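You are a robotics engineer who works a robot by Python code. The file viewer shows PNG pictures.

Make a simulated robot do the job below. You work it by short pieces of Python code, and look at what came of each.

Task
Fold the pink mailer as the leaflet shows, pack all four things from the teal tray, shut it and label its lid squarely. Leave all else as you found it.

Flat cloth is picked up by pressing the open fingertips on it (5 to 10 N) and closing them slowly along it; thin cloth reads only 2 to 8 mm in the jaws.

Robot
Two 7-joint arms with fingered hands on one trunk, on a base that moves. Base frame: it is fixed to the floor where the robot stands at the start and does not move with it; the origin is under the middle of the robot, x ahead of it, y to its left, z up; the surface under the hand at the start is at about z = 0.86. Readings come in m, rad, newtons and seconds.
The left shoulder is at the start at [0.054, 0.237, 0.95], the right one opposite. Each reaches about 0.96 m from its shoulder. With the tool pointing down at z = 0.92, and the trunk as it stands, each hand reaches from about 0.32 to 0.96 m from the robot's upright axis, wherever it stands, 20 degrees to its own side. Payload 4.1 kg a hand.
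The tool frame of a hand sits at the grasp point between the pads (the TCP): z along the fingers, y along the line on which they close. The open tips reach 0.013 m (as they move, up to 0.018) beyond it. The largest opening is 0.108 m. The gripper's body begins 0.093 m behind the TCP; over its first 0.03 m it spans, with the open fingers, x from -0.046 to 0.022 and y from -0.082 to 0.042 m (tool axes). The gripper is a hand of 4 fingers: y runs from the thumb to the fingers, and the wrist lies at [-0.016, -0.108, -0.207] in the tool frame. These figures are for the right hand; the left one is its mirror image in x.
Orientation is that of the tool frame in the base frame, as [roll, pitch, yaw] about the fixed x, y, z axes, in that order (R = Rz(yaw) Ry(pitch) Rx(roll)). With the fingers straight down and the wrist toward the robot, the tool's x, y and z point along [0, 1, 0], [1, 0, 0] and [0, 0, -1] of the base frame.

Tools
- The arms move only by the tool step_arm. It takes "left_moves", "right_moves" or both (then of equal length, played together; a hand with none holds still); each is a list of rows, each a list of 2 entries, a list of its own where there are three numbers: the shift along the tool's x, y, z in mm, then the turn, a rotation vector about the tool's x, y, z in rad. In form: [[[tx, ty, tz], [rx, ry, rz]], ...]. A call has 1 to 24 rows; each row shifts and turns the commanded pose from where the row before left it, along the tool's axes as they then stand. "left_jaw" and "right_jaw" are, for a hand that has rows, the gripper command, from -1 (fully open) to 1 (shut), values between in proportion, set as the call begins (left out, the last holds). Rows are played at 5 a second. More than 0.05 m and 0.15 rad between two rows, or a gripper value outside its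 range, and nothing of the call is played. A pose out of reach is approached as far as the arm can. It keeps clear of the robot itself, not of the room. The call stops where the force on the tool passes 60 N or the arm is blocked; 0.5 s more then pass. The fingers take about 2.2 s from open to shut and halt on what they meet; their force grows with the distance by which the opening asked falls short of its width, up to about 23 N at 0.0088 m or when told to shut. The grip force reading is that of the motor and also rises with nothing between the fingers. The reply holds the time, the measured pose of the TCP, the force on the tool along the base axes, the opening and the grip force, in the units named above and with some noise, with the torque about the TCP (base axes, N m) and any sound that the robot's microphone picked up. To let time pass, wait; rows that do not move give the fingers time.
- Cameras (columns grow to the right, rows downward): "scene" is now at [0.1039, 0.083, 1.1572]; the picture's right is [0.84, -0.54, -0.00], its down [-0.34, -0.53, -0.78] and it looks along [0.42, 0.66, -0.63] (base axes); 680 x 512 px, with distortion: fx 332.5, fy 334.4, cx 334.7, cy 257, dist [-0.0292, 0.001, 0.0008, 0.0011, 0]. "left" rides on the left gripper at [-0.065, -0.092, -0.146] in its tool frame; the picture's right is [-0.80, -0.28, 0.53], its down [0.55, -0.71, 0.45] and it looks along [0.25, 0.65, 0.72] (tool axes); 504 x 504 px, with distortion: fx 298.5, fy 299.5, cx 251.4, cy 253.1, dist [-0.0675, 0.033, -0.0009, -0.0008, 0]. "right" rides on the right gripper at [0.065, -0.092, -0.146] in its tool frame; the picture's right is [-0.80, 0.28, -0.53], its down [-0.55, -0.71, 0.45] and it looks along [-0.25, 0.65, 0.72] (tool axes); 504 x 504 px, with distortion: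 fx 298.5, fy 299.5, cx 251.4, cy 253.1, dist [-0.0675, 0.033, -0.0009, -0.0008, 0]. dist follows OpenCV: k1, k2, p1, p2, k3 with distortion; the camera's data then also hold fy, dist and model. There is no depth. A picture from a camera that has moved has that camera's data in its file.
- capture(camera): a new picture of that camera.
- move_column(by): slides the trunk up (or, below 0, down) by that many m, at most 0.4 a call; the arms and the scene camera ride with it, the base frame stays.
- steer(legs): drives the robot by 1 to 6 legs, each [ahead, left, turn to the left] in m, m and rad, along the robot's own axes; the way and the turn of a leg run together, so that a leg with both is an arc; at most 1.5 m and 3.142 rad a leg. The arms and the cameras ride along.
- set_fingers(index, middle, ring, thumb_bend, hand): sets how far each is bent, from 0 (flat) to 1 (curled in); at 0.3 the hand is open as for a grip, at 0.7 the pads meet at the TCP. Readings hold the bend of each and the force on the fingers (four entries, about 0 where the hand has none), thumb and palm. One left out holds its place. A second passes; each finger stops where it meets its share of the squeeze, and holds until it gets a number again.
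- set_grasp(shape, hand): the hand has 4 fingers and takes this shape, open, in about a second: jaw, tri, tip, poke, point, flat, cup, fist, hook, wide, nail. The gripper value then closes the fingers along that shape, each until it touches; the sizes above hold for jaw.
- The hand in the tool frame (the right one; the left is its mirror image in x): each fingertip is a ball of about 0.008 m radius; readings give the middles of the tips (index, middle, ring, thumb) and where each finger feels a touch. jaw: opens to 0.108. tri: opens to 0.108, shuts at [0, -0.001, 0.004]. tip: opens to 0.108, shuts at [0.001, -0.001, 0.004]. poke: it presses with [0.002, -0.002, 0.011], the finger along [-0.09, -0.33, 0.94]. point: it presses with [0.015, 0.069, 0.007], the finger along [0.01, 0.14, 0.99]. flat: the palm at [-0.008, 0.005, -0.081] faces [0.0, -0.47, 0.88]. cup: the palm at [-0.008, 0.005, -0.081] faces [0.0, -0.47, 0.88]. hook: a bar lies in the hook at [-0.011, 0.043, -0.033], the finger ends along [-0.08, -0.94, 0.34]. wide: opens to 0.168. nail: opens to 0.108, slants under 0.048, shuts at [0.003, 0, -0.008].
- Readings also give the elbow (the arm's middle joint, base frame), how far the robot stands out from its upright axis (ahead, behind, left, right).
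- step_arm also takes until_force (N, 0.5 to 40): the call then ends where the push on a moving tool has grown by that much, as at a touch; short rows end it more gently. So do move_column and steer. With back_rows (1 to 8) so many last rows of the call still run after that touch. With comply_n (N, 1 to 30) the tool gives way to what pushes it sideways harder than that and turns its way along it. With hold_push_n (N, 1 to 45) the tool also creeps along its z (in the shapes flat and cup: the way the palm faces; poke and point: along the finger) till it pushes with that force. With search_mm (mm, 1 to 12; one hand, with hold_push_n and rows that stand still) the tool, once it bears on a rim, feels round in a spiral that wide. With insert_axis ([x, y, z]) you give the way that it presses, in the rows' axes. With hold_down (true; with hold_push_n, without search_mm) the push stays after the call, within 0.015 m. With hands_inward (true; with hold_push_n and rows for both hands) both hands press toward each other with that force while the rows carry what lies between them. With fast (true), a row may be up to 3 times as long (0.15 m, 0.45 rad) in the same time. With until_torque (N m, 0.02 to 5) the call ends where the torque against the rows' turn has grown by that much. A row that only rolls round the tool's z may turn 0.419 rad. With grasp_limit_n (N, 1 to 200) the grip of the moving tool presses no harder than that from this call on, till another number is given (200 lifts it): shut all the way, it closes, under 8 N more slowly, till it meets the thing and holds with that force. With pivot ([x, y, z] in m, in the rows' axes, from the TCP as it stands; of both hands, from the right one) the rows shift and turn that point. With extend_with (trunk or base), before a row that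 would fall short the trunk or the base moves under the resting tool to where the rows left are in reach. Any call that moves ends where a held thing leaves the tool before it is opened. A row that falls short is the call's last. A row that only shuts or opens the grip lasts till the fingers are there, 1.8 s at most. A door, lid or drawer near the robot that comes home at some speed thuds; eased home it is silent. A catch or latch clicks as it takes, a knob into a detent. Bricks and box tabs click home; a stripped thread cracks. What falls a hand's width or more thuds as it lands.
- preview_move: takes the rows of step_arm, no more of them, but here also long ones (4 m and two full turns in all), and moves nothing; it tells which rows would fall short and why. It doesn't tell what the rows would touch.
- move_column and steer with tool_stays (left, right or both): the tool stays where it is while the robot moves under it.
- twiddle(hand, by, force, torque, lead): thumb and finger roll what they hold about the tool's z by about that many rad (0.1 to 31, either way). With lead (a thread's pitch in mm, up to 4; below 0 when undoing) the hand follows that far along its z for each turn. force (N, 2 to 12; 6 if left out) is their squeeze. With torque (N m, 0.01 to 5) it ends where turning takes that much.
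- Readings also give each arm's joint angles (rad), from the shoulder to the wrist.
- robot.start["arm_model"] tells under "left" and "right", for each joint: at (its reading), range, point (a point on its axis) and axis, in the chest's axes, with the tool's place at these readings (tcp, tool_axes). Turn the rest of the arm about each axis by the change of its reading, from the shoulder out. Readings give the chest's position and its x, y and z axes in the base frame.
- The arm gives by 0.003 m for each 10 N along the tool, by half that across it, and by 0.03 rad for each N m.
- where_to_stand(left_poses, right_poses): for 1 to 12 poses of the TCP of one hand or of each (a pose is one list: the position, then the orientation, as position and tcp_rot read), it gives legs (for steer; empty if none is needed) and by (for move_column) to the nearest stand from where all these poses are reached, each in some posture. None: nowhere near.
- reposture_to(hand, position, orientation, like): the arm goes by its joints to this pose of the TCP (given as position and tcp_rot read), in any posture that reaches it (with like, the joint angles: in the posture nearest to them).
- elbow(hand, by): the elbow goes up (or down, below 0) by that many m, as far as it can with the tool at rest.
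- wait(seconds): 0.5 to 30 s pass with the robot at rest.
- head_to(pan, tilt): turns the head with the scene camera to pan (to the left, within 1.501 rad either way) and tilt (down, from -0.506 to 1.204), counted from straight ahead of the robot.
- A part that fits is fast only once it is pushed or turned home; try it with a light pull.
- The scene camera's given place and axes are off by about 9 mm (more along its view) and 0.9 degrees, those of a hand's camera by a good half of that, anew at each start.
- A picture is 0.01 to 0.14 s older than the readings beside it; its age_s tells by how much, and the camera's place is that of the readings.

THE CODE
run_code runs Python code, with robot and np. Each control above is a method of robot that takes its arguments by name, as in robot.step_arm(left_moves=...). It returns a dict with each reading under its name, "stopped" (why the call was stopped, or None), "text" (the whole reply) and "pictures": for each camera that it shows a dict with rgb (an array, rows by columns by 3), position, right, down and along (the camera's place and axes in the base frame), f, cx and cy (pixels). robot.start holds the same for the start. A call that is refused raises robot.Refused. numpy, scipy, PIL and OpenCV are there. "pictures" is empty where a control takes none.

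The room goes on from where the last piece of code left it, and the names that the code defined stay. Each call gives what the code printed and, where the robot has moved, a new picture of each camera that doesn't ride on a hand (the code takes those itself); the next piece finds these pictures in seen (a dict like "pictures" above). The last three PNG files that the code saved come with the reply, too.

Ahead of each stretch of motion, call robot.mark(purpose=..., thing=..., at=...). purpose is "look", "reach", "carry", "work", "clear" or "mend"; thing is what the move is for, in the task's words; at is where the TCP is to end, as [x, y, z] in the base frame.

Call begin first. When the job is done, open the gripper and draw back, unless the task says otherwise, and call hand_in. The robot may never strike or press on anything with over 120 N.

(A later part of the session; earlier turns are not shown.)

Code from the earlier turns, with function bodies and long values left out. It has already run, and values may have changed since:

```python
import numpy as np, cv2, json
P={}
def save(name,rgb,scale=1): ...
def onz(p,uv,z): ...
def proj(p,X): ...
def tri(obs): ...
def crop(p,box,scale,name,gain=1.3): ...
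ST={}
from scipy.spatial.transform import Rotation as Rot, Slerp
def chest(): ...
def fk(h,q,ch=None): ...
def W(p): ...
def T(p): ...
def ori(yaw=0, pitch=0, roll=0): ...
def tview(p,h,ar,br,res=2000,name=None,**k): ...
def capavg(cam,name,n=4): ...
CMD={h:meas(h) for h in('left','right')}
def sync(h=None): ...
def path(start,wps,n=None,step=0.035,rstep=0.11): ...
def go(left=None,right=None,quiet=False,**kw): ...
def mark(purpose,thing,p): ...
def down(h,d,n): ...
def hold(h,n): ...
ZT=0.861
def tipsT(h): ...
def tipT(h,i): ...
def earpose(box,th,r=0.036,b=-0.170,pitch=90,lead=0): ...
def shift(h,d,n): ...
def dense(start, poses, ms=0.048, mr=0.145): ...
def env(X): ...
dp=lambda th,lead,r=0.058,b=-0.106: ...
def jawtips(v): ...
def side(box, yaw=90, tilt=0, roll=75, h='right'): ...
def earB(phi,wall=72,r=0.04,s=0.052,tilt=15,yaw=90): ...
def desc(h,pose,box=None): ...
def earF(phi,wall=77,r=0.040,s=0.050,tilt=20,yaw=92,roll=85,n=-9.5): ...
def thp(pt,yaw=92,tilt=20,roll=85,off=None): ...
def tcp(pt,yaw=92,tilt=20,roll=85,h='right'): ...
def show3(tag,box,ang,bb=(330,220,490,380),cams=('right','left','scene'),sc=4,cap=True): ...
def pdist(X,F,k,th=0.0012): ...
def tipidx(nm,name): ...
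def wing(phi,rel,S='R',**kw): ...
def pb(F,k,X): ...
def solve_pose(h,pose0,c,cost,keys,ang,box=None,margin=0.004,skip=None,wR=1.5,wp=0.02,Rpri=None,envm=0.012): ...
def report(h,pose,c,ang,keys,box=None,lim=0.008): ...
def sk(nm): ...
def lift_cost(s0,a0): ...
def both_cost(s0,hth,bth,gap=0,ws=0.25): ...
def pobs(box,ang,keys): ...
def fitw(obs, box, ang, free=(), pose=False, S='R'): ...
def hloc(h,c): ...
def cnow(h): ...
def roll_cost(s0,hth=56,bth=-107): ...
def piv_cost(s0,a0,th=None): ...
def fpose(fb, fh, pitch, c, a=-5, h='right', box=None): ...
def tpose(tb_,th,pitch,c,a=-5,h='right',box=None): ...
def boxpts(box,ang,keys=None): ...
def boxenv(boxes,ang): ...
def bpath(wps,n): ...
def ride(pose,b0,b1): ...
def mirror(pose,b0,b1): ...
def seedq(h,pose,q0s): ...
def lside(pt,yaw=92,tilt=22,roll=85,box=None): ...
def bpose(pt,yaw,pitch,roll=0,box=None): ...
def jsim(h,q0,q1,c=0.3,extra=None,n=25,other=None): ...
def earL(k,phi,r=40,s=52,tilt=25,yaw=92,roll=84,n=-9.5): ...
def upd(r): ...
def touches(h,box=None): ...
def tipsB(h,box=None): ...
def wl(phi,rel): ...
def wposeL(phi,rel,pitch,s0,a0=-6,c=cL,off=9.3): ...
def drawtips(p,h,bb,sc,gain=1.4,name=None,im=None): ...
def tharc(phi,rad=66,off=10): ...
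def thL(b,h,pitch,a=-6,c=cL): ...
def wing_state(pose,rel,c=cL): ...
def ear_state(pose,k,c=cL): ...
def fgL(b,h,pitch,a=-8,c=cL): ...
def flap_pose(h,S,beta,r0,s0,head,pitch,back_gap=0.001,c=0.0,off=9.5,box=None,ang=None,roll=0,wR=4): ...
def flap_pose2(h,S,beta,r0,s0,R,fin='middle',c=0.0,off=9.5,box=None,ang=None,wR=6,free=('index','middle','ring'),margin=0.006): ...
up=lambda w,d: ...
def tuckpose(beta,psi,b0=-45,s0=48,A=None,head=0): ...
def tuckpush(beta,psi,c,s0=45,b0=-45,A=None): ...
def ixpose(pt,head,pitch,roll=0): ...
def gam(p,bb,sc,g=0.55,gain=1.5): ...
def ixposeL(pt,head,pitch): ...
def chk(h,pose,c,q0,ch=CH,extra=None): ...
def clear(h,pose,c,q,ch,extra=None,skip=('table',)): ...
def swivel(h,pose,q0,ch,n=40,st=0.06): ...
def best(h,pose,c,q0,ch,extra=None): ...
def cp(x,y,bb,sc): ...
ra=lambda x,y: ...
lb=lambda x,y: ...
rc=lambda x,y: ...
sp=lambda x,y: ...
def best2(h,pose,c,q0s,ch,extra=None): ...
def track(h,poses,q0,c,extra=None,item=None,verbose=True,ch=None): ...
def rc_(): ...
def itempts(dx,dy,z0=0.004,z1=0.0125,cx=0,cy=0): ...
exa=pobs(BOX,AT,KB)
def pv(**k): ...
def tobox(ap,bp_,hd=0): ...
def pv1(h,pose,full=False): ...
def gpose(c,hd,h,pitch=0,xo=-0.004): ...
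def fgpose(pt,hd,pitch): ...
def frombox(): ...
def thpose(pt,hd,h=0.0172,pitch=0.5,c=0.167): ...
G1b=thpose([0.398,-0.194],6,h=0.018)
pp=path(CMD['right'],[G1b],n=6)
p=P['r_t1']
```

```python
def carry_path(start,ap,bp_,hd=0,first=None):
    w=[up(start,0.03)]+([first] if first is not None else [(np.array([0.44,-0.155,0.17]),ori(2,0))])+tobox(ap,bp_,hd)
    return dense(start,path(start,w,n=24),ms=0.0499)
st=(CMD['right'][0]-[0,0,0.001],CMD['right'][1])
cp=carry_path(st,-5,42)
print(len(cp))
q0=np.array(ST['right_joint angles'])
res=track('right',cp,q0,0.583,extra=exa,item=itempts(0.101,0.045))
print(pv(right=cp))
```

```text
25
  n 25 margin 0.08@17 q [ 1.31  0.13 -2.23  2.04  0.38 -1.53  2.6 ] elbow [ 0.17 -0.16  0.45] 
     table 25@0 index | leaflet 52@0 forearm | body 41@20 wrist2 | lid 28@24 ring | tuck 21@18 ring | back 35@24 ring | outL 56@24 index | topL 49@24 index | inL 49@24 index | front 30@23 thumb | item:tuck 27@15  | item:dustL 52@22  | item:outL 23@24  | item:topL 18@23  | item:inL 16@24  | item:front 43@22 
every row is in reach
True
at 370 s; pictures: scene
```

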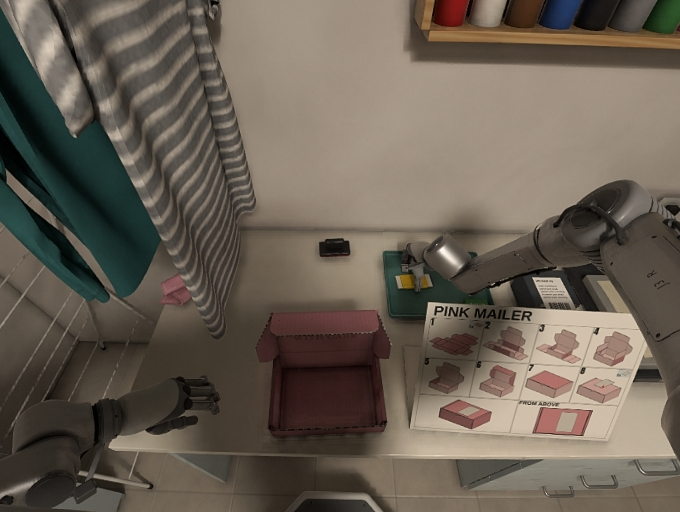

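```python
def jv(gap): return 1-2*gap/0.108
mark('reach','yellow tape',CMD['right'][0])
r=go(right=down('right',0.001,4),right_jaw=jv(0.056),grasp_limit_n=8)
print(np.round(tipsT('right')*1000,1).tolist())
r=go(right=hold('right',3),hold_push_n=2)
print(np.round(tipsT('right')*1000,1).tolist())
r=go(right=hold('right',4),right_jaw=1,grasp_limit_n=4,hold_push_n=2)
print(np.round(tipsT('right')*1000,1).tolist(), ST['right_touch'], ST['right_grasp_force'])
capavg('right','r_t2',2)
save('r_t2',P['r_t2']['rgb'],2)
```

```text
t 372.1 stopped None ["right joints allow a turn about the tool's z of: [1.571, -1.047]"]
   right [ 448.3 -183.5   16.3] err [-1.1 -0.8 -0.7] [-0.2 -0.1 -0.3] F [ 0.2 -0.2  0. ] M [-0.   -0.01  0.01] gap 0.0548 ff [0.1, 0.0, 0.0, 0.0, 0.0, 0.0] q [1.24, 0.61, -2.26, 1.17, 0.15, -0.36, 2.24]
[[482.1, -171.1, 11.8], [484.7, -189.6, 12.2], [487.0, -207.3, 16.4], [412.8, -190.5, 13.6]]
t 373.0 stopped None ["right joints allow a turn about the tool's z of: [1.571, -1.047]"]
   right [ 449.4 -185.2   16.1] err [ 0.  -2.4 -0.9] [-0.2  0.  -0.3] F [ 0.6 -0.9  2. ] M [-0.01  0.1  -0.02] gap 0.0555 ff [0.0, 0.0, 0.0, 0.1, 2.1, 0.0] q [1.24, 0.61, -2.26, 1.16, 0.15, -0.36, 2.24]
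[[483.3, -172.7, 11.5], [485.8, -191.3, 11.9], [488.2, -208.9, 16.2], [414.0, -192.2, 13.4]]
t 374.4 stopped None ["right joints allow a turn about the tool's z of: [1.571, -1.047]"]
   right [ 449.2 -185.5   16.1] err [-0.2 -0.3  0. ] [ 0.  -0.1  0. ] F [-0.7  0.9 -0.3] M [-0.01  0.01 -0.02] gap 0.0443 ff [2.3, 0.5, 1.4, 0.0, 4.4, 0.1] q [1.24, 0.61, -2.26, 1.17, 0.15, -0.36, 2.24]
[[476.7, -173.8, 12.8], [478.3, -192.2, 13.0], [477.7, -210.4, 15.3], [417.0, -190.7, 11.7]] [[0.0093, 0.0219, 0.0036], [-0.0092, 0.0212, 0.004], [-0.0274, 0.0192, 0.0034], [-0.0035, -0.0268, 0.0031]] 3.8
at 374 s; pictures: scene, r_t2.png
```

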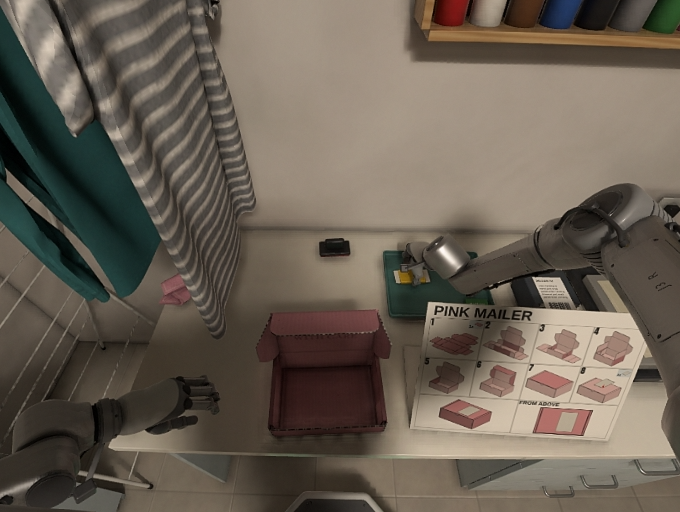

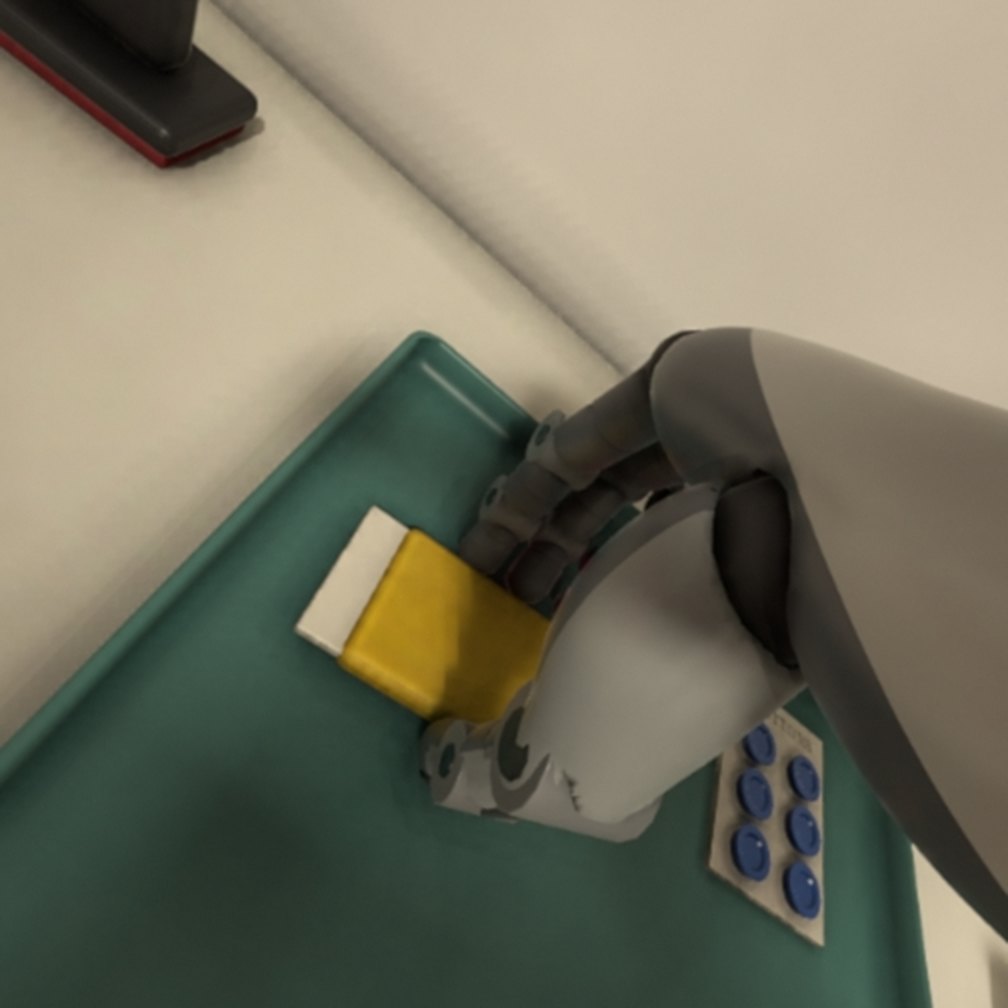

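```python
p,R=CMD['right']
Rn=R@Rot.from_rotvec(np.radians([-1.2,0,0])).as_matrix()
print((R@np.array([0,0.03,0]))[2],(Rn@np.array([0,0.03,0]))[2])
Rn2=Rn@Rot.from_rotvec(np.radians([0,1.5,0])).as_matrix()
print((Rn@np.array([-0.028,0,0]))[2],(Rn2@np.array([-0.028,0,0]))[2])
```

```text
0.00028777389919460523 0.0009159516487419506
8.399987400005669e-05 -0.0006486384588006276
at 374 s; pictures: none, as the robot has not moved
```

```python
p,R=CMD['right']
Rn=R@Rot.from_rotvec(np.radians([1.2,1.5,0])).as_matrix()
r=go(right=path((p,R),[(p+[0,0,-0.0008],Rn)],n=2)+[(p+[0,0,-0.0008],Rn)]*2,hold_push_n=4)
print(np.round(tipsT('right')*1000,1).tolist(), ST['right_touch'], ST['right_grasp_force'])
mark('carry','yellow tape',bpose((-5,42,14),0,0)[0])
r=go(right=path(CMD['right'],[up(CMD['right'],0.03)],n=4))
print(np.round(tipsT('right')*1000,1).tolist(), ST['right_touch'], ST['right_grasp_force'])
p0=robot.capture(camera='right')
t0=ST['time']; tch0=np.array([t if t is not None else [np.nan]*3 for t in ST['right_touch']],float)
print(tch0)
capavg('right','r_t3',1)
save('r_t3',P['r_t3']['rgb'],2)
```

```text
t 375.4 stopped None ["right joints allow a turn about the tool's z of: [1.571, -1.047]"]
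   right [ 449.9 -185.3   15.7] err [0.7 0.2 0.4] [-0.1 -0.2 -0.1] F [ 0.7 -0.2  4.2] M [-0.   -0.11 -0.01] gap 0.0446 ff [4.6, 1.0, 1.4, 0.1, 4.6, 0.0] q [1.23, 0.61, -2.25, 1.14, 0.17, -0.32, 2.23]
[[475.9, -173.3, 11.7], [478.5, -192.5, 11.0], [478.6, -210.4, 15.4], [416.2, -191.7, 13.4]] [[0.0087, 0.0251, 0.0075], [-0.0112, 0.0216, 0.0064], [-0.0268, 0.0201, 0.0025], [-0.0029, -0.0272, 0.0032]] 4.2
t 376.7 stopped None ["right joints allow a turn about the tool's z of: [1.745, -1.222]"]
   right [ 447.7 -183.4   43.5] err [-2.3  1.9 -2.2] [0.1 0.1 0. ] F [-0.1  0.   0. ] M [ 0.   -0.04 -0.02] gap 0.0441 ff [2.4, 0.8, 0.9, 0.1, 4.0, 0.1] q [1.3, 0.66, -2.27, 1.25, 0.2, -0.35, 2.22]
[[473.6, -171.4, 39.4], [476.1, -190.4, 38.3], [476.4, -208.5, 43.1], [414.9, -189.9, 41.1]] [[0.0091, 0.0219, 0.0043], [-0.008, 0.021, 0.0044], [-0.0265, 0.0208, 0.0037], [-0.0028, -0.0273, 0.0036]] 4.2
[[ 0.0091  0.0219  0.0043]
 [-0.008   0.021   0.0044]
 [-0.0265  0.0208  0.0037]
 [-0.0028 -0.0273  0.0036]]
at 377 s; pictures: scene, r_t3.png
```

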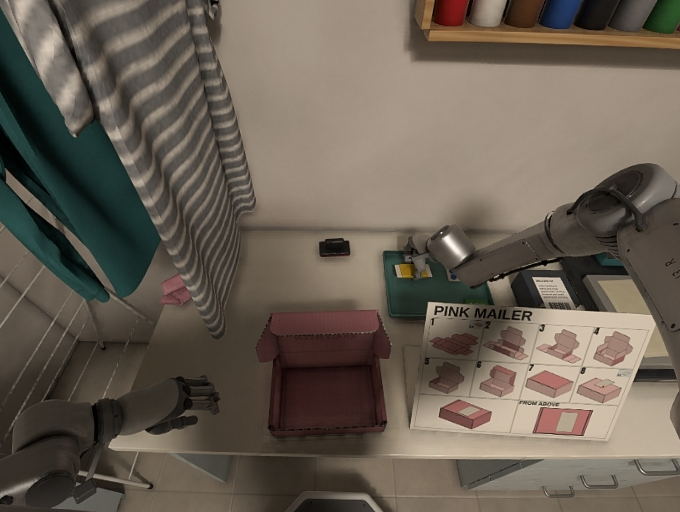

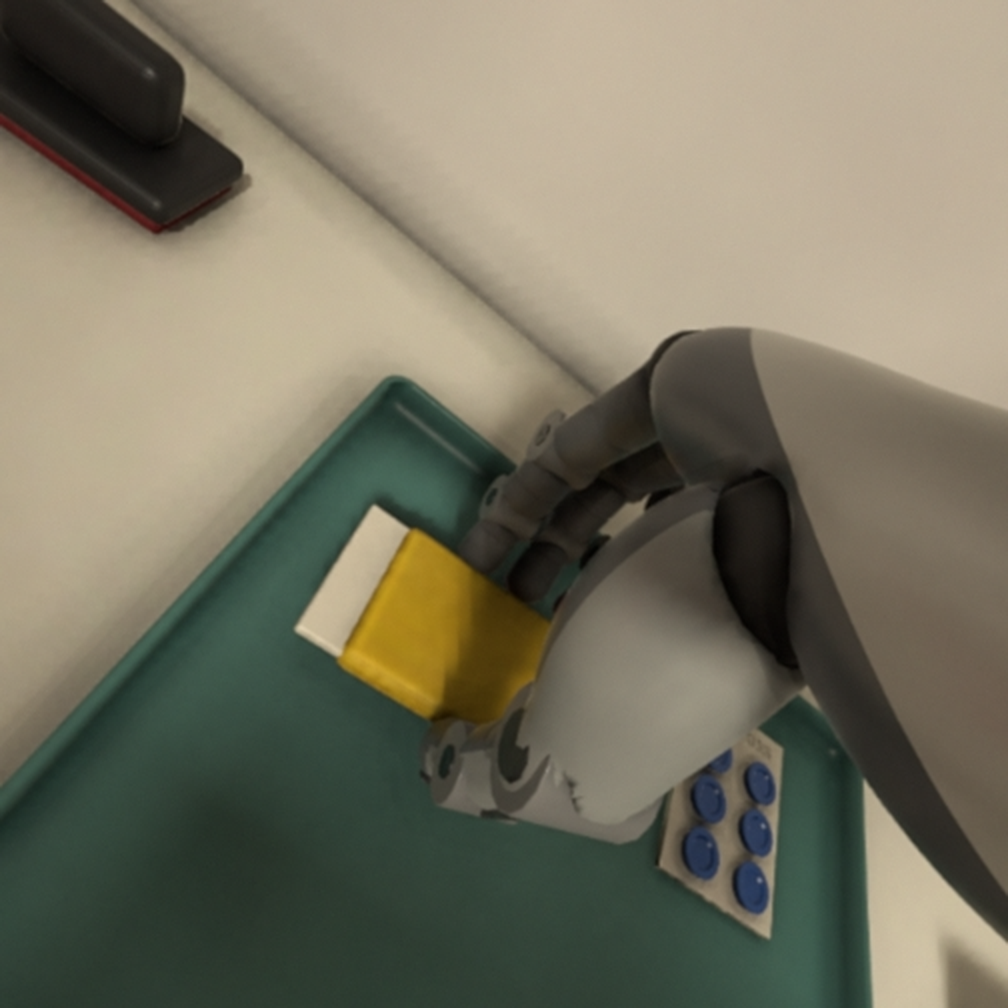

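```python
st=CMD['right']
w=[(np.array([0.44,-0.155,0.17]),ori(2,0))]+tobox(-5,42,0)
cp=dense(st,path(st,w,n=24),ms=0.0499)
print(len(cp))
r=go(right=cp)
print(r['text'][:300] if r['stopped'] else '', ST['right_touch'], ST['right_grasp_force'])
print(np.round(tipsB('right'),1))
capavg('right','r_t4',1)
save('r_t4',P['r_t4']['rgb'],2)
```

```text
25
t 382.8 stopped None ["right joints allow a turn about the tool's z of: [0.873, -5.236]"]
   right [89.5 91.6 60.2] err [-2.1  2.2 -1.8] [0.2 0.3 0.2] F [1.2 0.3 0.5] M [-0.01  0.    0.  ] gap 0.0441 ff [2.3, 0.6, 0.5, 0.0, 3.5, 0.0] q [1.14, 0.21, -2.11, 2.03, 0.28, -1.61, 2.41]
 [[0.0092, 0.0217, 0.0037], [-0.0085, 0.0214, 0.0045], [-0.0269, 0.0207, 0.0044], [-0.0029, -0.0263, 0.0033]] 3.5
[[ 20.1  53.7  56.1]
 [ 20.8  34.5  55.3]
 [ 19.3  16.6  60.5]
 [-40.1  40.9  57.7]]
at 383 s; pictures: scene, r_t4.png
```

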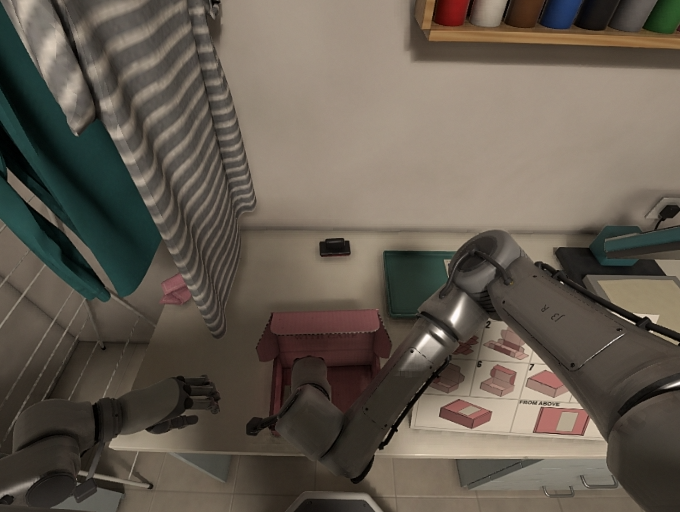

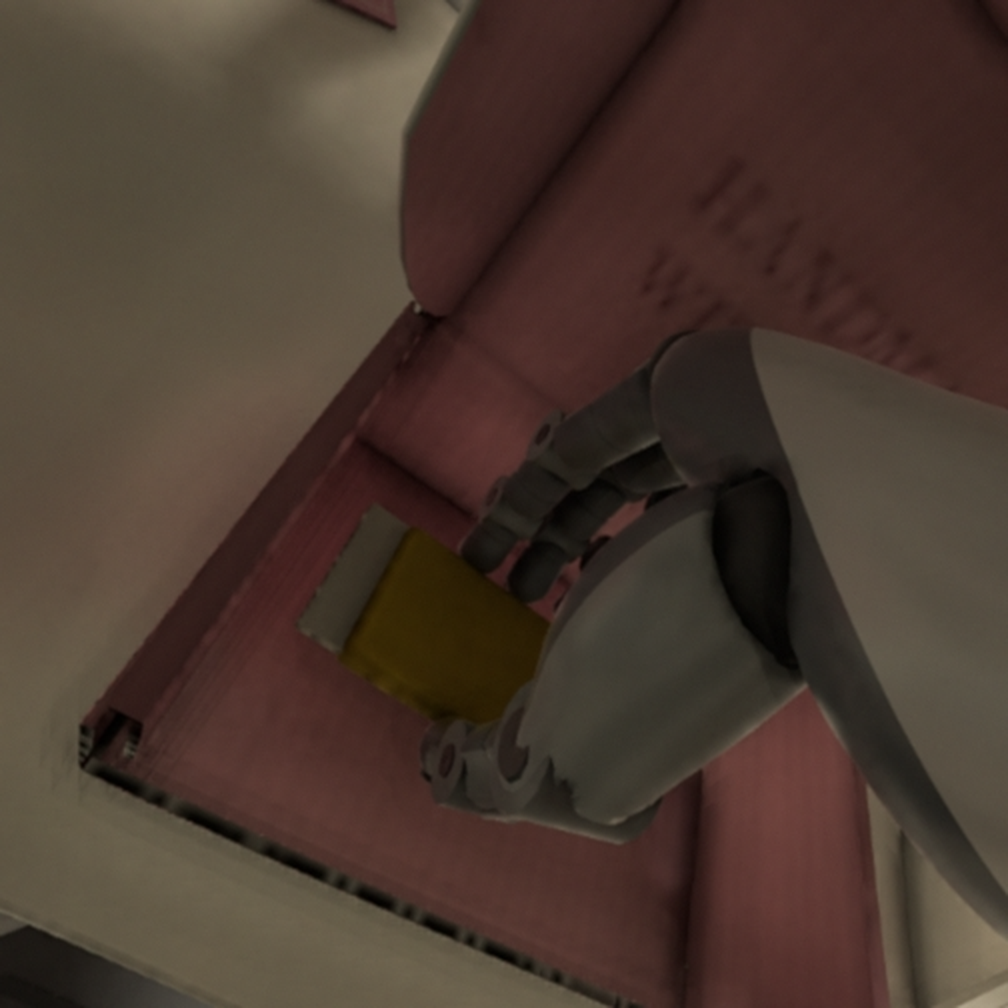

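```python
tg=bpose((0,39,22),0,0)
tg=(tg[0],tg[1]@Rot.from_rotvec(np.radians([0.7,1.5,0])).as_matrix())
r=go(right=path(CMD['right'],[tg],n=4))
r=go(right=down('right',0.010,4),until_force=1.5)
print(np.round(tipsB('right'),1).tolist())
sync('right')
mark('clear','yellow tape',CMD['right'][0]+[0,0,0.05])
r=go(right=hold('right',2),right_jaw=jv(0.062),grasp_limit_n=8)
capavg('right','r_t5',2)
save('r_t5',P['r_t5']['rgb'],2)
```

```text
t 383.9 stopped None ["right joints allow a turn about the tool's z of: [1.047, -5.411]"]
   right [95.9 87.8 21.3] err [-0.8  1.1 -0.7] [0.3 0.3 0.3] F [ 0.2  0.2 -0.3] M [0.   0.01 0.  ] gap 0.0441 ff [2.2, 0.6, 0.6, 0.0, 3.6, 0.0] q [1.04, 0.24, -2.1, 1.92, 0.18, -1.52, 2.35]
t 385.2 stopped stopped in row 4 (right hand): the force on the tool changed by as much as was asked; the commanded pose now lies on the row's line, as far along as the tool got ["right joints allow a turn about the tool's z of: [1.047, -5.411]", "stopped in row 4 (right hand): the force on the tool changed by as much as was asked; the commanded pose now lies on the row's line, as far along as the tool got"]
   right [93.9 88.5 17. ] err [-2.9  1.8  5. ] [0.3 0.3 0.3] F [-0.2 -0.   0.6] M [-0.06 -0.03  0.  ] gap 0.0441 ff [2.3, 0.8, 1.2, 0.0, 3.9, 0.0] q [1.03, 0.23, -2.11, 1.91, 0.18, -1.52, 2.35]
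[[24.2, 50.5, 12.8], [24.9, 31.4, 11.5], [23.5, 13.3, 16.2], [-36.0, 37.6, 14.8]]
t 386.7 stopped None ["right joints allow a turn about the tool's z of: [1.047, -5.411]"]
   right [93.9 88.4 16.9] err [ 0.1 -0.1 -0.1] [ 0.   0.  -0.1] F [ 0.6 -0.9 -0.9] M [ 0.01 -0.02  0.04] gap 0.0615 ff [0.1, 0.1, 0.0, 0.0, 0.0, 0.1] q [1.03, 0.23, -2.11, 1.91, 0.17, -1.51, 2.35]
at 387 s; pictures: scene, r_t5.png
```

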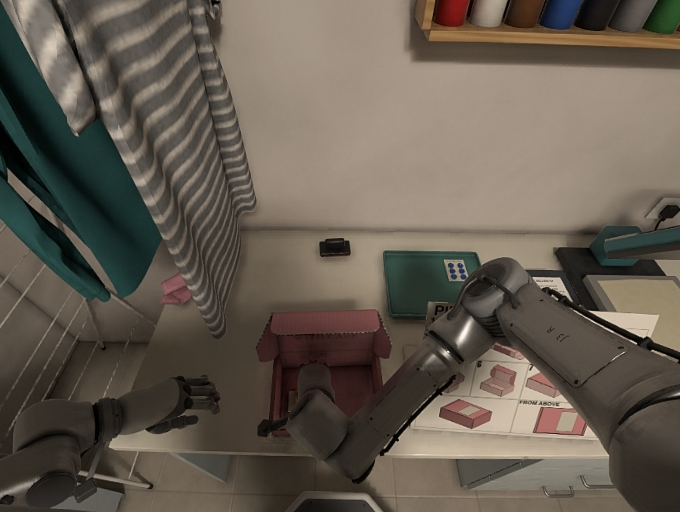

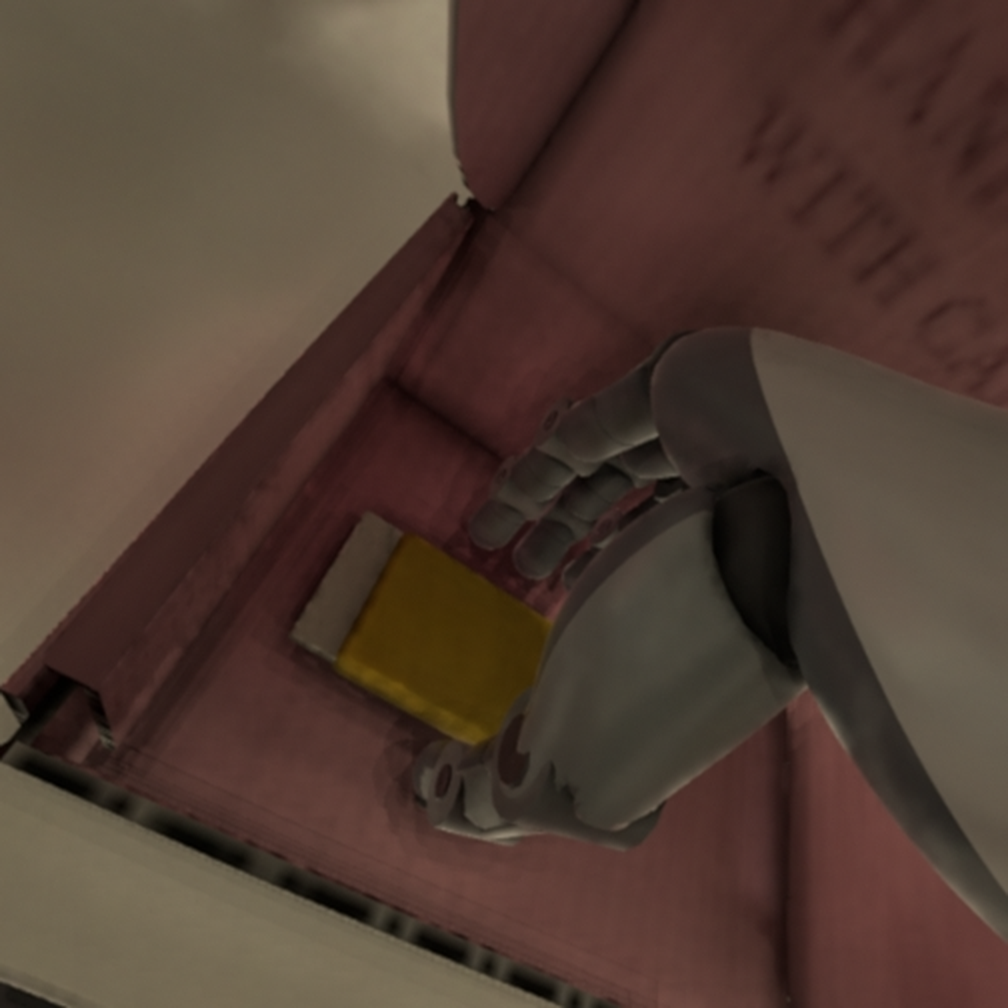

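```python
print([k for k in P.keys()][-25:])
save('a',P['r_p0']['rgb'],2)
print(T(P['r_p0']['position']))
q0=np.array(ST['right_joint angles'])
c_=0.167
for hd in (90,75,60):
  for pit in (0,8):
    g=thpose([0.341,-0.386],hd,h=0.03,pitch=pit,c=c_)
    b=best2('right',g,c_,[q0,np.array([1.18,0.74,-2.15,1.24,-0.52,-0.17,2.43])],chest(),None)
    print(hd,pit,b)
```

```text
['s_c2y', 's_c2z', 'r_c2z', 'l_c2z', 'l_p0', 'r_p0', 's_p0', 'r_p1', 'r_p2', 'r_p3', 'r_p4', 's_p4', 'l_p4', 's_p5', 'r_p5', 'r_p6', 'r_p7', 'r_p8', 'r_t0', 's_t0', 'r_t1', 'r_t2', 'r_t3', 'r_t4', 'r_t5']
[ 0.27421231 -0.17987331  0.52174591]
90 0 best 44 leaflet/forearm q [ 1.17  0.81 -2.43  0.9   0.35  0.91  0.68] elbow [ 0.12 -0.42  0.48]
90 8 best 28 leaflet/forearm q [ 1.09  0.77 -2.44  0.75  0.48  1.11  0.62] elbow [ 0.11 -0.41  0.45]
75 0 best 32 leaflet/forearm q [ 1.2   0.84 -2.44  1.04  0.55  0.72  0.72] elbow [ 0.12 -0.42  0.5 ]
75 8 best 18 leaflet/forearm q [ 1.14  0.83 -2.44  0.96  0.68  0.88  0.61] elbow [ 0.11 -0.43  0.48]
60 0 best 23 leaflet/forearm q [ 1.23  0.87 -2.43  1.17  0.81  0.52  0.67] elbow [ 0.12 -0.43  0.51]
60 8 best 4 leaflet/forearm q [ 1.18  0.88 -2.42  1.15  0.95  0.66  0.53] elbow [ 0.11 -0.44  0.5 ]
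at 387 s; pictures: a.png
```

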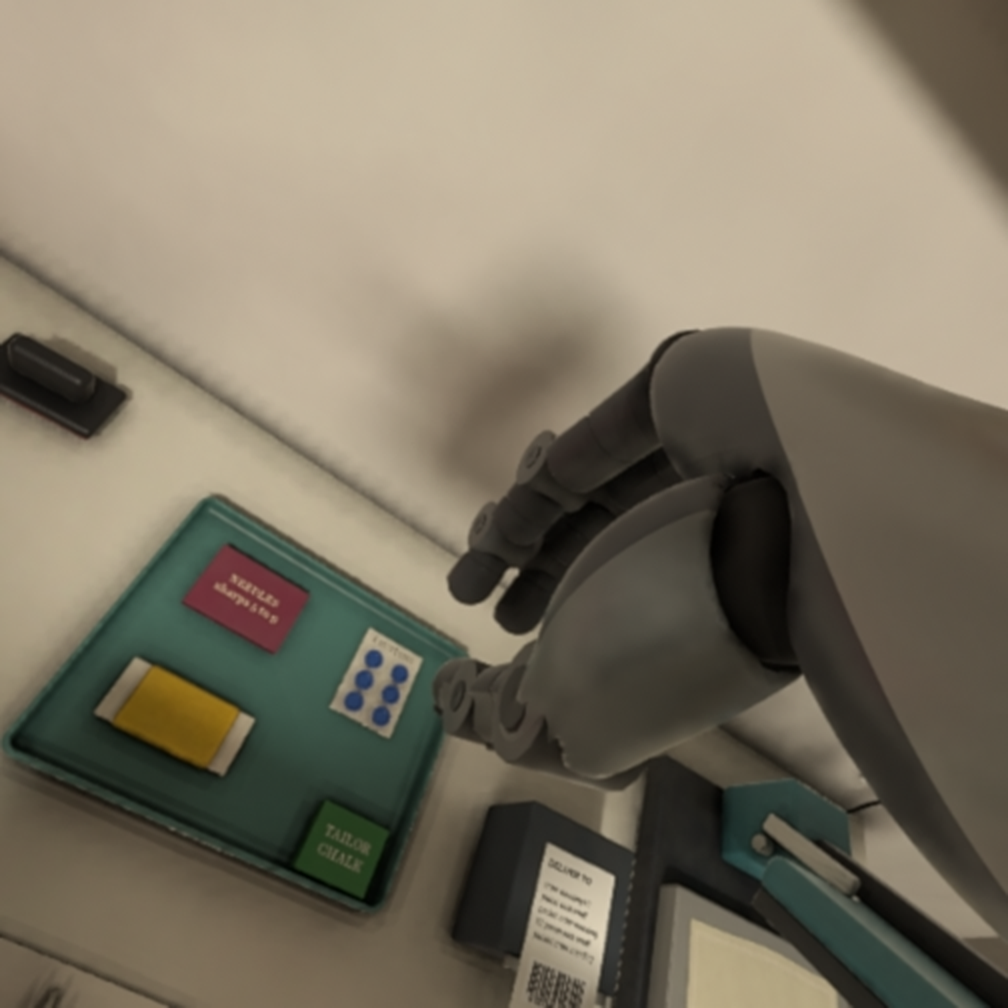

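```python
st=CMD['right']
for hd in (90,100):
    g=thpose([0.341,-0.386],hd,h=0.028,pitch=0,c=0.167)
    print(hd,np.round(g[0],3), best2('right',g,0.167,[q0,np.array([1.18,0.74,-2.15,1.24,-0.52,-0.17,2.43])],chest(),None))
g=thpose([0.341,-0.386],90,h=0.028,pitch=0,c=0.167)
w=[bpose((-6,40,70),0,0),bpose((-18,38,115),0,-4)]+frombox()[:3]+[(np.array([0.325,-0.09,0.26]),ori(15,-12)),(np.array([0.355,-0.25,0.21]),ori(58,-5)),(np.array([0.343,-0.325,0.13]),ori(88,0)),up(g,0.045)]
pp=dense(st,path(st,w,n=32),ms=0.0499)
print(len(pp))
res=track('right',pp,q0,0.43,extra=exa)
print(pv(right=pp[:24]))
```

```text
90 [ 0.335 -0.334  0.028] best 44 leaflet/forearm q [ 1.16  0.81 -2.43  0.89  0.35  0.91  0.68] elbow [ 0.12 -0.42  0.48]
100 [ 0.326 -0.335  0.028] best 49 leaflet/forearm q [ 1.15  0.78 -2.43  0.8   0.25  1.03  0.63] elbow [ 0.12 -0.41  0.47]
32
  n 32 margin 0.06@8 q [ 0.88  0.97 -1.2   1.19  2.11 -1.02 -1.53] elbow [ 0.06 -0.47  0.45] 
     table 23@0 middle | leaflet 48@0 elbow | body 26@5 wrist2 | lid 20@0 ring | tuck 18@7 ring | back 20@0 ring | outL 57@0 index | topL 51@1 index | inL 50@0 index | front 24@0 thumb
every row is in reach
True
at 387 s; pictures: scene
```

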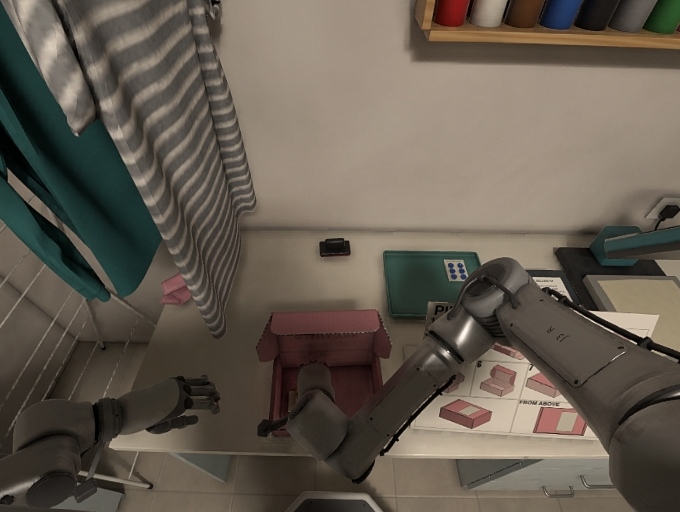

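```python
def qlist(h,poses,q0,c=0.167,ch=None,extra=None,every=1):
    ch=ch or chest(); q=np.array(q0)
    for i,p_ in enumerate(poses):
        q=ik_(h,p_,q,ch)
        if i%every==0 or i==len(poses)-1: print(i,np.round(p_[0],3),np.round(q,2),clear(h,p_,c,q,ch,extra))
```

```text
at 387 s; pictures: none, as the robot has not moved
```

```python
def qlist(h,poses,q0,c=0.167,extra=None,i0=0,every=1,ch=None):
    ch=ch or chest(); Q=track(h,poses,q0,c,extra=extra,verbose=False,ch=ch)
    for i,(w_,q) in enumerate(zip(poses,Q)):
        if i>=i0 and (i%every==0 or i==len(poses)-1):
            cl=clear(h,w_,c,q,ch,extra)
            print(i,np.round(w_[0],3),np.round(q,2),np.round(T(fk(h,q,ch)[2][3]),2),{k:(round(v[0]*1000),str(v[1])) for k,v in cl.items() if v[0]<0.07})
    return Q
gl=thpose([0.346,-0.364],90,h=0.016,pitch=0,c=0.167)
Q=qlist('right',pp+path(pp[-1],[g],n=3)+path(g,[gl],n=3),q0,i0=12)
```

```text
12 [0.192 0.054 0.298] [ 1.37  0.57 -1.42  2.25  1.05 -1.68  2.09] [ 0.18 -0.3   0.54] {}
13 [0.226 0.031 0.295] [ 1.36  0.65 -1.44  2.21  1.01 -1.57  1.92] [ 0.17 -0.32  0.55] {}
14 [0.261 0.001 0.287] [ 1.35  0.73 -1.45  2.16  0.97 -1.46  1.74] [ 0.16 -0.36  0.55] {}
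15 [ 0.292 -0.033  0.277] [ 1.32  0.81 -1.47  2.11  0.95 -1.34  1.56] [ 0.15 -0.38  0.55] {}
16 [ 0.315 -0.067  0.267] [ 1.29  0.88 -1.48  2.06  0.93 -1.22  1.4 ] [ 0.14 -0.41  0.55] {}
17 [ 0.327 -0.098  0.258] [ 1.26  0.94 -1.49  2.04  0.93 -1.11  1.24] [ 0.12 -0.43  0.55] {}
18 [ 0.336 -0.127  0.25 ] [ 1.24  1.01 -1.5   2.02  0.95 -0.98  1.05] [ 0.1  -0.45  0.56] {}
19 [ 0.343 -0.156  0.243] [ 1.22  1.07 -1.51  1.99  1.01 -0.86  0.84] [ 0.09 -0.47  0.56] {}
20 [ 0.348 -0.184  0.235] [ 1.22  1.12 -1.53  1.95  1.11 -0.74  0.6 ] [ 0.08 -0.48  0.57] {}
21 [ 0.352 -0.21   0.227] [ 1.22  1.16 -1.55  1.9   1.25 -0.65  0.34] [ 0.07 -0.49  0.57] {}
22 [ 0.354 -0.233  0.218] [ 1.22  1.18 -1.57  1.85  1.44 -0.59  0.04] [ 0.06 -0.5   0.58] {}
23 [ 0.355 -0.254  0.208] [ 1.21  1.19 -1.55  1.79  1.65 -0.58 -0.28] [ 0.06 -0.5   0.58] {}
24 [ 0.354 -0.272  0.196] [ 1.16  1.18 -1.49  1.7   1.84 -0.64 -0.59] [ 0.06 -0.5   0.56] {}
25 [ 0.352 -0.29   0.182] [ 1.1   1.17 -1.41  1.61  1.97 -0.72 -0.85] [ 0.05 -0.5   0.55] {}
26 [ 0.349 -0.304  0.167] [ 1.05  1.15 -1.35  1.52  2.06 -0.81 -1.05] [ 0.05 -0.5   0.53] {}
27 [ 0.346 -0.316  0.151] [ 1.    1.11 -1.29  1.44  2.11 -0.9  -1.22] [ 0.05 -0.5   0.51] {}
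28 [ 0.344 -0.324  0.134] [ 0.96  1.07 -1.25  1.35  2.13 -0.97 -1.37] [ 0.06 -0.49  0.5 ] {}
29 [ 0.341 -0.329  0.115] [ 0.93  1.04 -1.23  1.3   2.13 -1.   -1.43] [ 0.06 -0.49  0.48] {}
30 [ 0.338 -0.332  0.093] [ 0.9   1.01 -1.22  1.24  2.12 -1.01 -1.48] [ 0.06 -0.48  0.47] {}
31 [ 0.335 -0.334  0.073] [ 0.88  0.97 -1.2   1.19  2.11 -1.02 -1.53] [ 0.06 -0.47  0.45] {}
32 [ 0.335 -0.334  0.058] [ 0.86  0.94 -1.19  1.14  2.1  -1.03 -1.55] [ 0.06 -0.47  0.44] {}
33 [ 0.335 -0.334  0.043] [ 0.84  0.91 -1.17  1.09  2.09 -1.03 -1.58] [ 0.06 -0.46  0.43] {'leaflet': (59, 'forearm')}
34 [ 0.335 -0.334  0.028] [ 0.83  0.87 -1.16  1.04  2.08 -1.04 -1.61] [ 0.06 -0.45  0.42] {'leaflet': (48, 'forearm')}
35 [ 0.337 -0.326  0.024] [ 0.82  0.85 -1.15  1.03  2.06 -1.04 -1.6 ] [ 0.06 -0.45  0.42] {'leaflet': (44, 'elbow')}
36 [ 0.339 -0.319  0.02 ] [ 0.82  0.84 -1.14  1.02  2.05 -1.03 -1.6 ] [ 0.07 -0.44  0.41] {'leaflet': (39, 'elbow')}
37 [ 0.34  -0.312  0.016] [ 0.82  0.82 -1.14  1.02  2.04 -1.03 -1.59] [ 0.07 -0.44  0.41] {'leaflet': (35, 'elbow')}
at 387 s; pictures: none, as the robot has not moved
```

```python
mark('reach','tailor chalk',g[0])
w1=[bpose((-6,40,70),0,0),bpose((-18,38,115),0,-4)]+frombox()[:3]+[(np.array([0.325,-0.09,0.26]),ori(15,-12)),(np.array([0.352,-0.22,0.22]),ori(48,-6))]
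pp1=dense(st,path(st,w1,n=23),ms=0.0499); print(len(pp1))
Q=track('right',pp1,q0,0.43,extra=exa)
r=go(right=pp1)
print(rc_())
capavg('right','r_k0',3); capavg('scene','s_k0',2)
save('r_k0',P['r_k0']['rgb'],2)
```

```text
24
  n 24 margin 0.05@7 q [ 1.2   1.17 -1.55  1.89  1.27 -0.61  0.26] elbow [ 0.06 -0.5   0.57] 
     table 23@0 middle | leaflet 48@0 elbow | body 24@5 wrist2 | lid 20@0 ring | tuck 17@4 palm | back 20@0 ring | outL 57@0 index | topL 51@1 index | inL 50@0 index | front 24@2 thumb
t 392.1 stopped None ["right joints allow a turn about the tool's z of: [2.618, 0.0]"]
   right [ 351.9 -222.9  220.8] err [-0.1 -2.9  0.8] [ 0.  -0.3 -0.1] F [ 0.   0.3 -0.1] M [-0.02  0.04 -0.07] gap 0.0614 ff [0.0, 0.0, 0.0, 0.0, 0.0, 0.1] q [1.24, 1.18, -1.62, 1.9, 1.25, -0.56, 0.3]
{}
at 392 s; pictures: scene, r_k0.png
```

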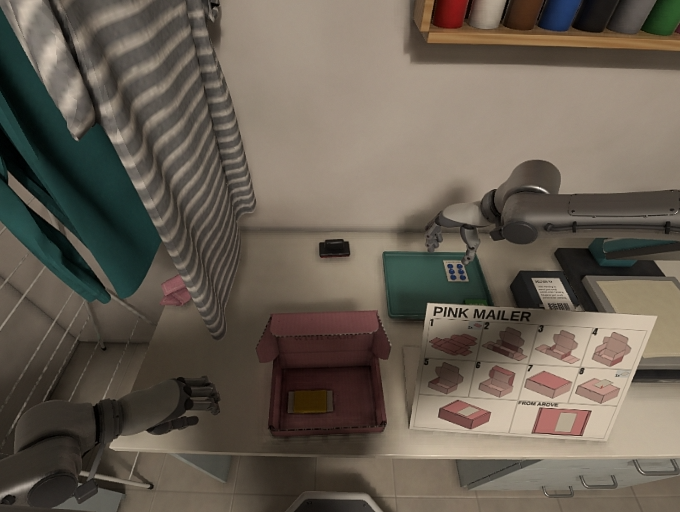

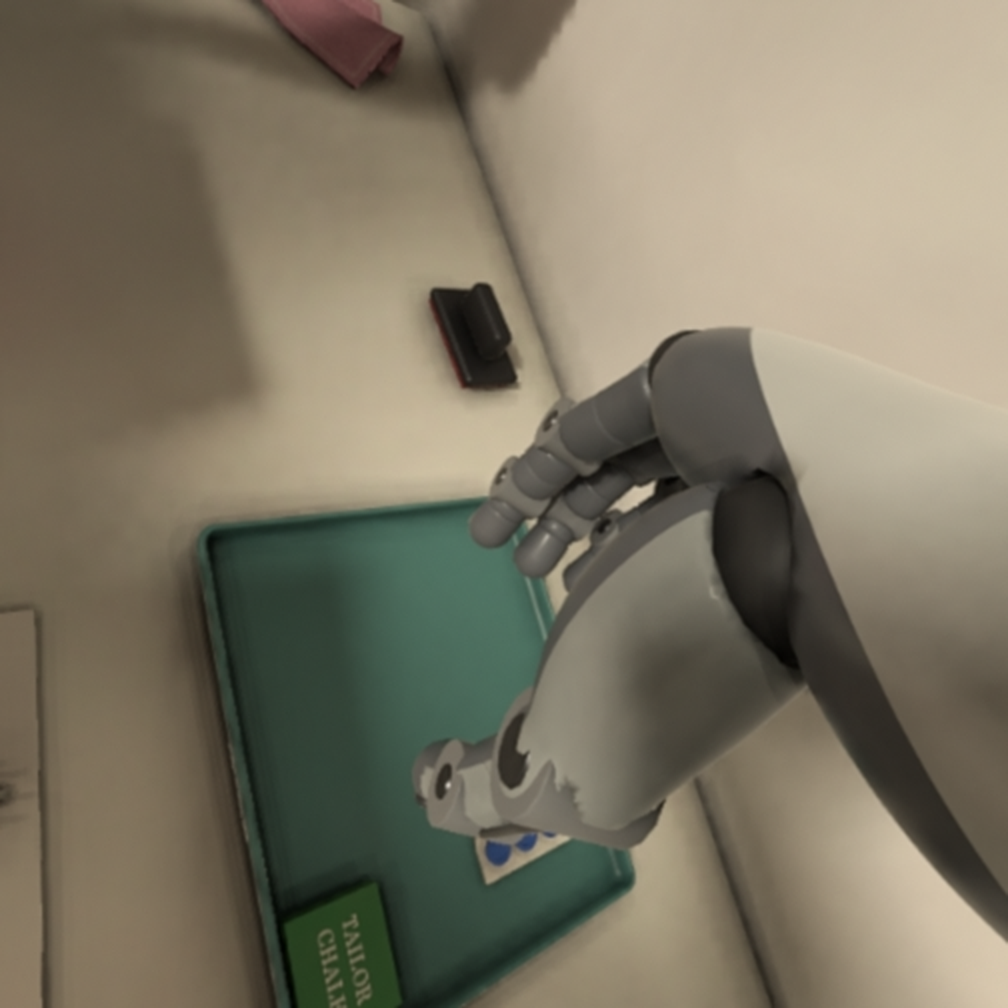

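```python
st=CMD['right']; q0=np.array(ST['right_joint angles'])
pp2=dense(st,path(st,[(np.array([0.343,-0.32,0.13]),ori(86,0)),up(g,0.025)],n=11))
Q=qlist('right',pp2,q0,every=3)
r=go(right=pp2,right_jaw=jv(0.088))
print(rc_()); print(np.round(tipsT('right')*1000,1).tolist())
capavg('right','r_k1',3)
save('r_k1',P['r_k1']['rgb'],2)
```

```text
0 [ 0.352 -0.231  0.219] [ 1.26  1.18 -1.63  1.87  1.37 -0.54  0.14] [ 0.07 -0.5   0.59] {}
3 [ 0.35  -0.277  0.196] [ 1.18  1.19 -1.53  1.71  1.88 -0.61 -0.61] [ 0.06 -0.51  0.57] {}
6 [ 0.344 -0.315  0.142] [ 1.    1.1  -1.31  1.42  2.13 -0.88 -1.26] [ 0.06 -0.5   0.51] {}
9 [ 0.337 -0.332  0.072] [ 0.89  0.97 -1.23  1.18  2.13 -0.99 -1.52] [ 0.06 -0.47  0.46] {}
10 [ 0.335 -0.334  0.053] [ 0.87  0.93 -1.21  1.12  2.12 -1.01 -1.57] [ 0.06 -0.47  0.44] {'leaflet': (70, 'forearm')}
t 394.8 stopped None ["right joints allow a turn about the tool's z of: [0.698, -1.92]"]
   right [ 333.9 -337.6   53.6] err [-1.3 -3.9  0.6] [ 0.3 -0.3 -0.4] F [ 0.1 -0.3  0.4] M [-0.04 -0.02 -0.02] gap 0.0902 ff [0.0, 0.0, 0.0, 0.0, 0.0, 0.1] q [0.89, 0.95, -1.27, 1.13, 2.18, -0.98, -1.6]
{}
[[326.1, -286.0, 48.4], [344.2, -285.1, 48.9], [362.2, -285.6, 53.3], [339.6, -389.5, 50.6]]
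at 395 s; pictures: scene, r_k1.png
```

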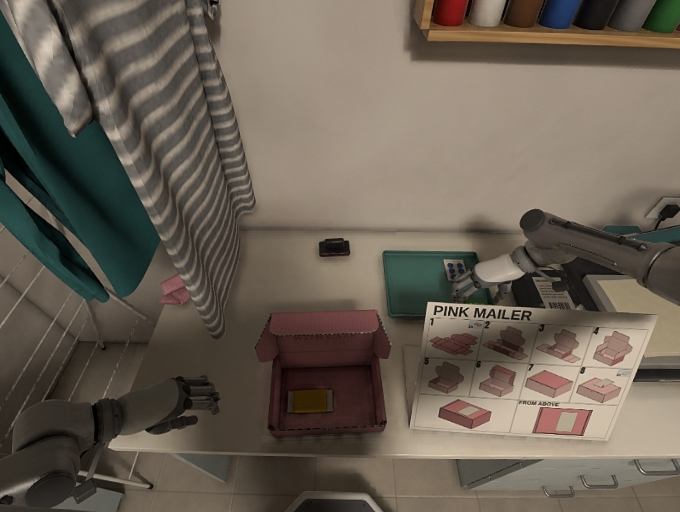

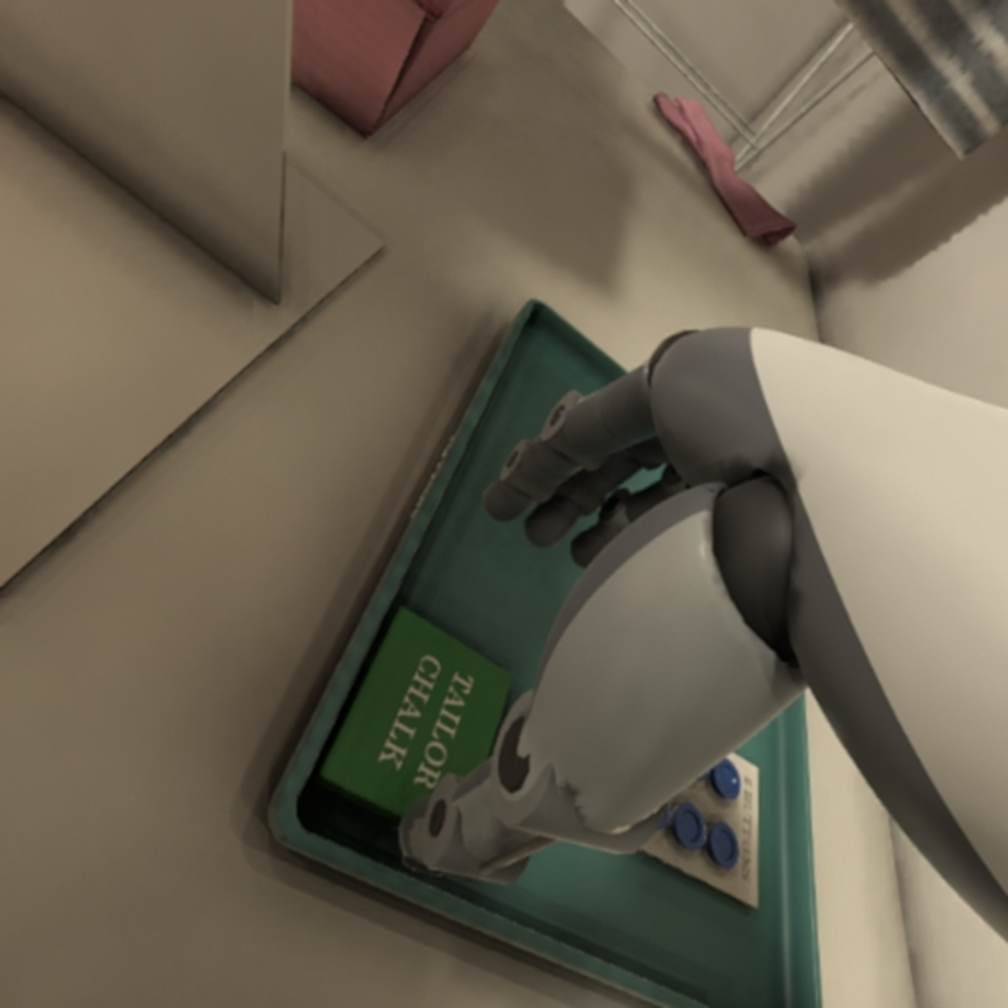

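```python
p=P['r_k1']; p0=P['r_k0']
print('tri NL',np.round(T(tri([(p,np.array([401,607])/2),(p0,np.array([284,925])/2)])[0] if isinstance(tri([(p,np.array([401,607])/2),(p0,np.array([284,925])/2)]),tuple) else tri([(p,np.array([401,607])/2),(p0,np.array([284,925])/2)]))*1000,1))
print('tri FL',tri([(p,np.array([511,675])/2),(p0,np.array([376,883])/2)]))
for h in (0.0155,0.018):
  for nm,uv in [('NL',(401,607)),('FL',(511,675)),('NR',(322,773)),('R edge',(400,815)),('rim in',(400,868)),('rim out',(395,884)),('rim in2',(560,945)),('near rim in',(350,690))]:
    print(h,nm,np.round(T(onz(p,np.array(uv)/2,ZT+h))*1000,1))
crop(p,(120,280,290,480),6,'c',gain=2.2)
X=W(tipsT('right')); print(proj(p,X)*2)
```

```text
tri NL [ 317.6 -322.8   15.6]
tri FL (array([ 0.71142814, -0.06128674,  0.87646753]), [array([0.7, 0.5]), array([-0.6,  0.1])])
0.0155 NL [[ 317.4 -322.7   15.5]]
0.0155 FL [[ 366.  -323.3   15.5]]
0.0155 NR [[ 316.9 -381.3   15.5]]
0.0155 R edge [[ 343.9 -382.2   15.5]]
0.0155 rim in [[ 349.6 -394.9   15.5]]
0.0155 rim out [[ 349.8 -399.    15.5]]
0.0155 rim in2 [[ 410.4 -396.4   15.5]]
0.0155 near rim in [[ 313.8 -356.5   15.5]]
0.018 NL [[ 316.7 -324.1   18. ]]
0.018 FL [[ 364.6 -324.7   18. ]]
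0.018 NR [[ 316.2 -381.9   18. ]]
0.018 R edge [[ 342.9 -382.8   18. ]]
0.018 rim in [[ 348.5 -395.3   18. ]]
0.018 rim out [[ 348.7 -399.4   18. ]]
0.018 rim in2 [[ 408.4 -396.7   18. ]]
0.018 near rim in [[ 313.2 -357.4   18. ]]
[[502.13432035 503.43825946]
 [543.39055231 529.16926796]
 [588.94105457 552.09744271]
 [434.73365384 829.47906407]]
at 395 s; pictures: c.png
```

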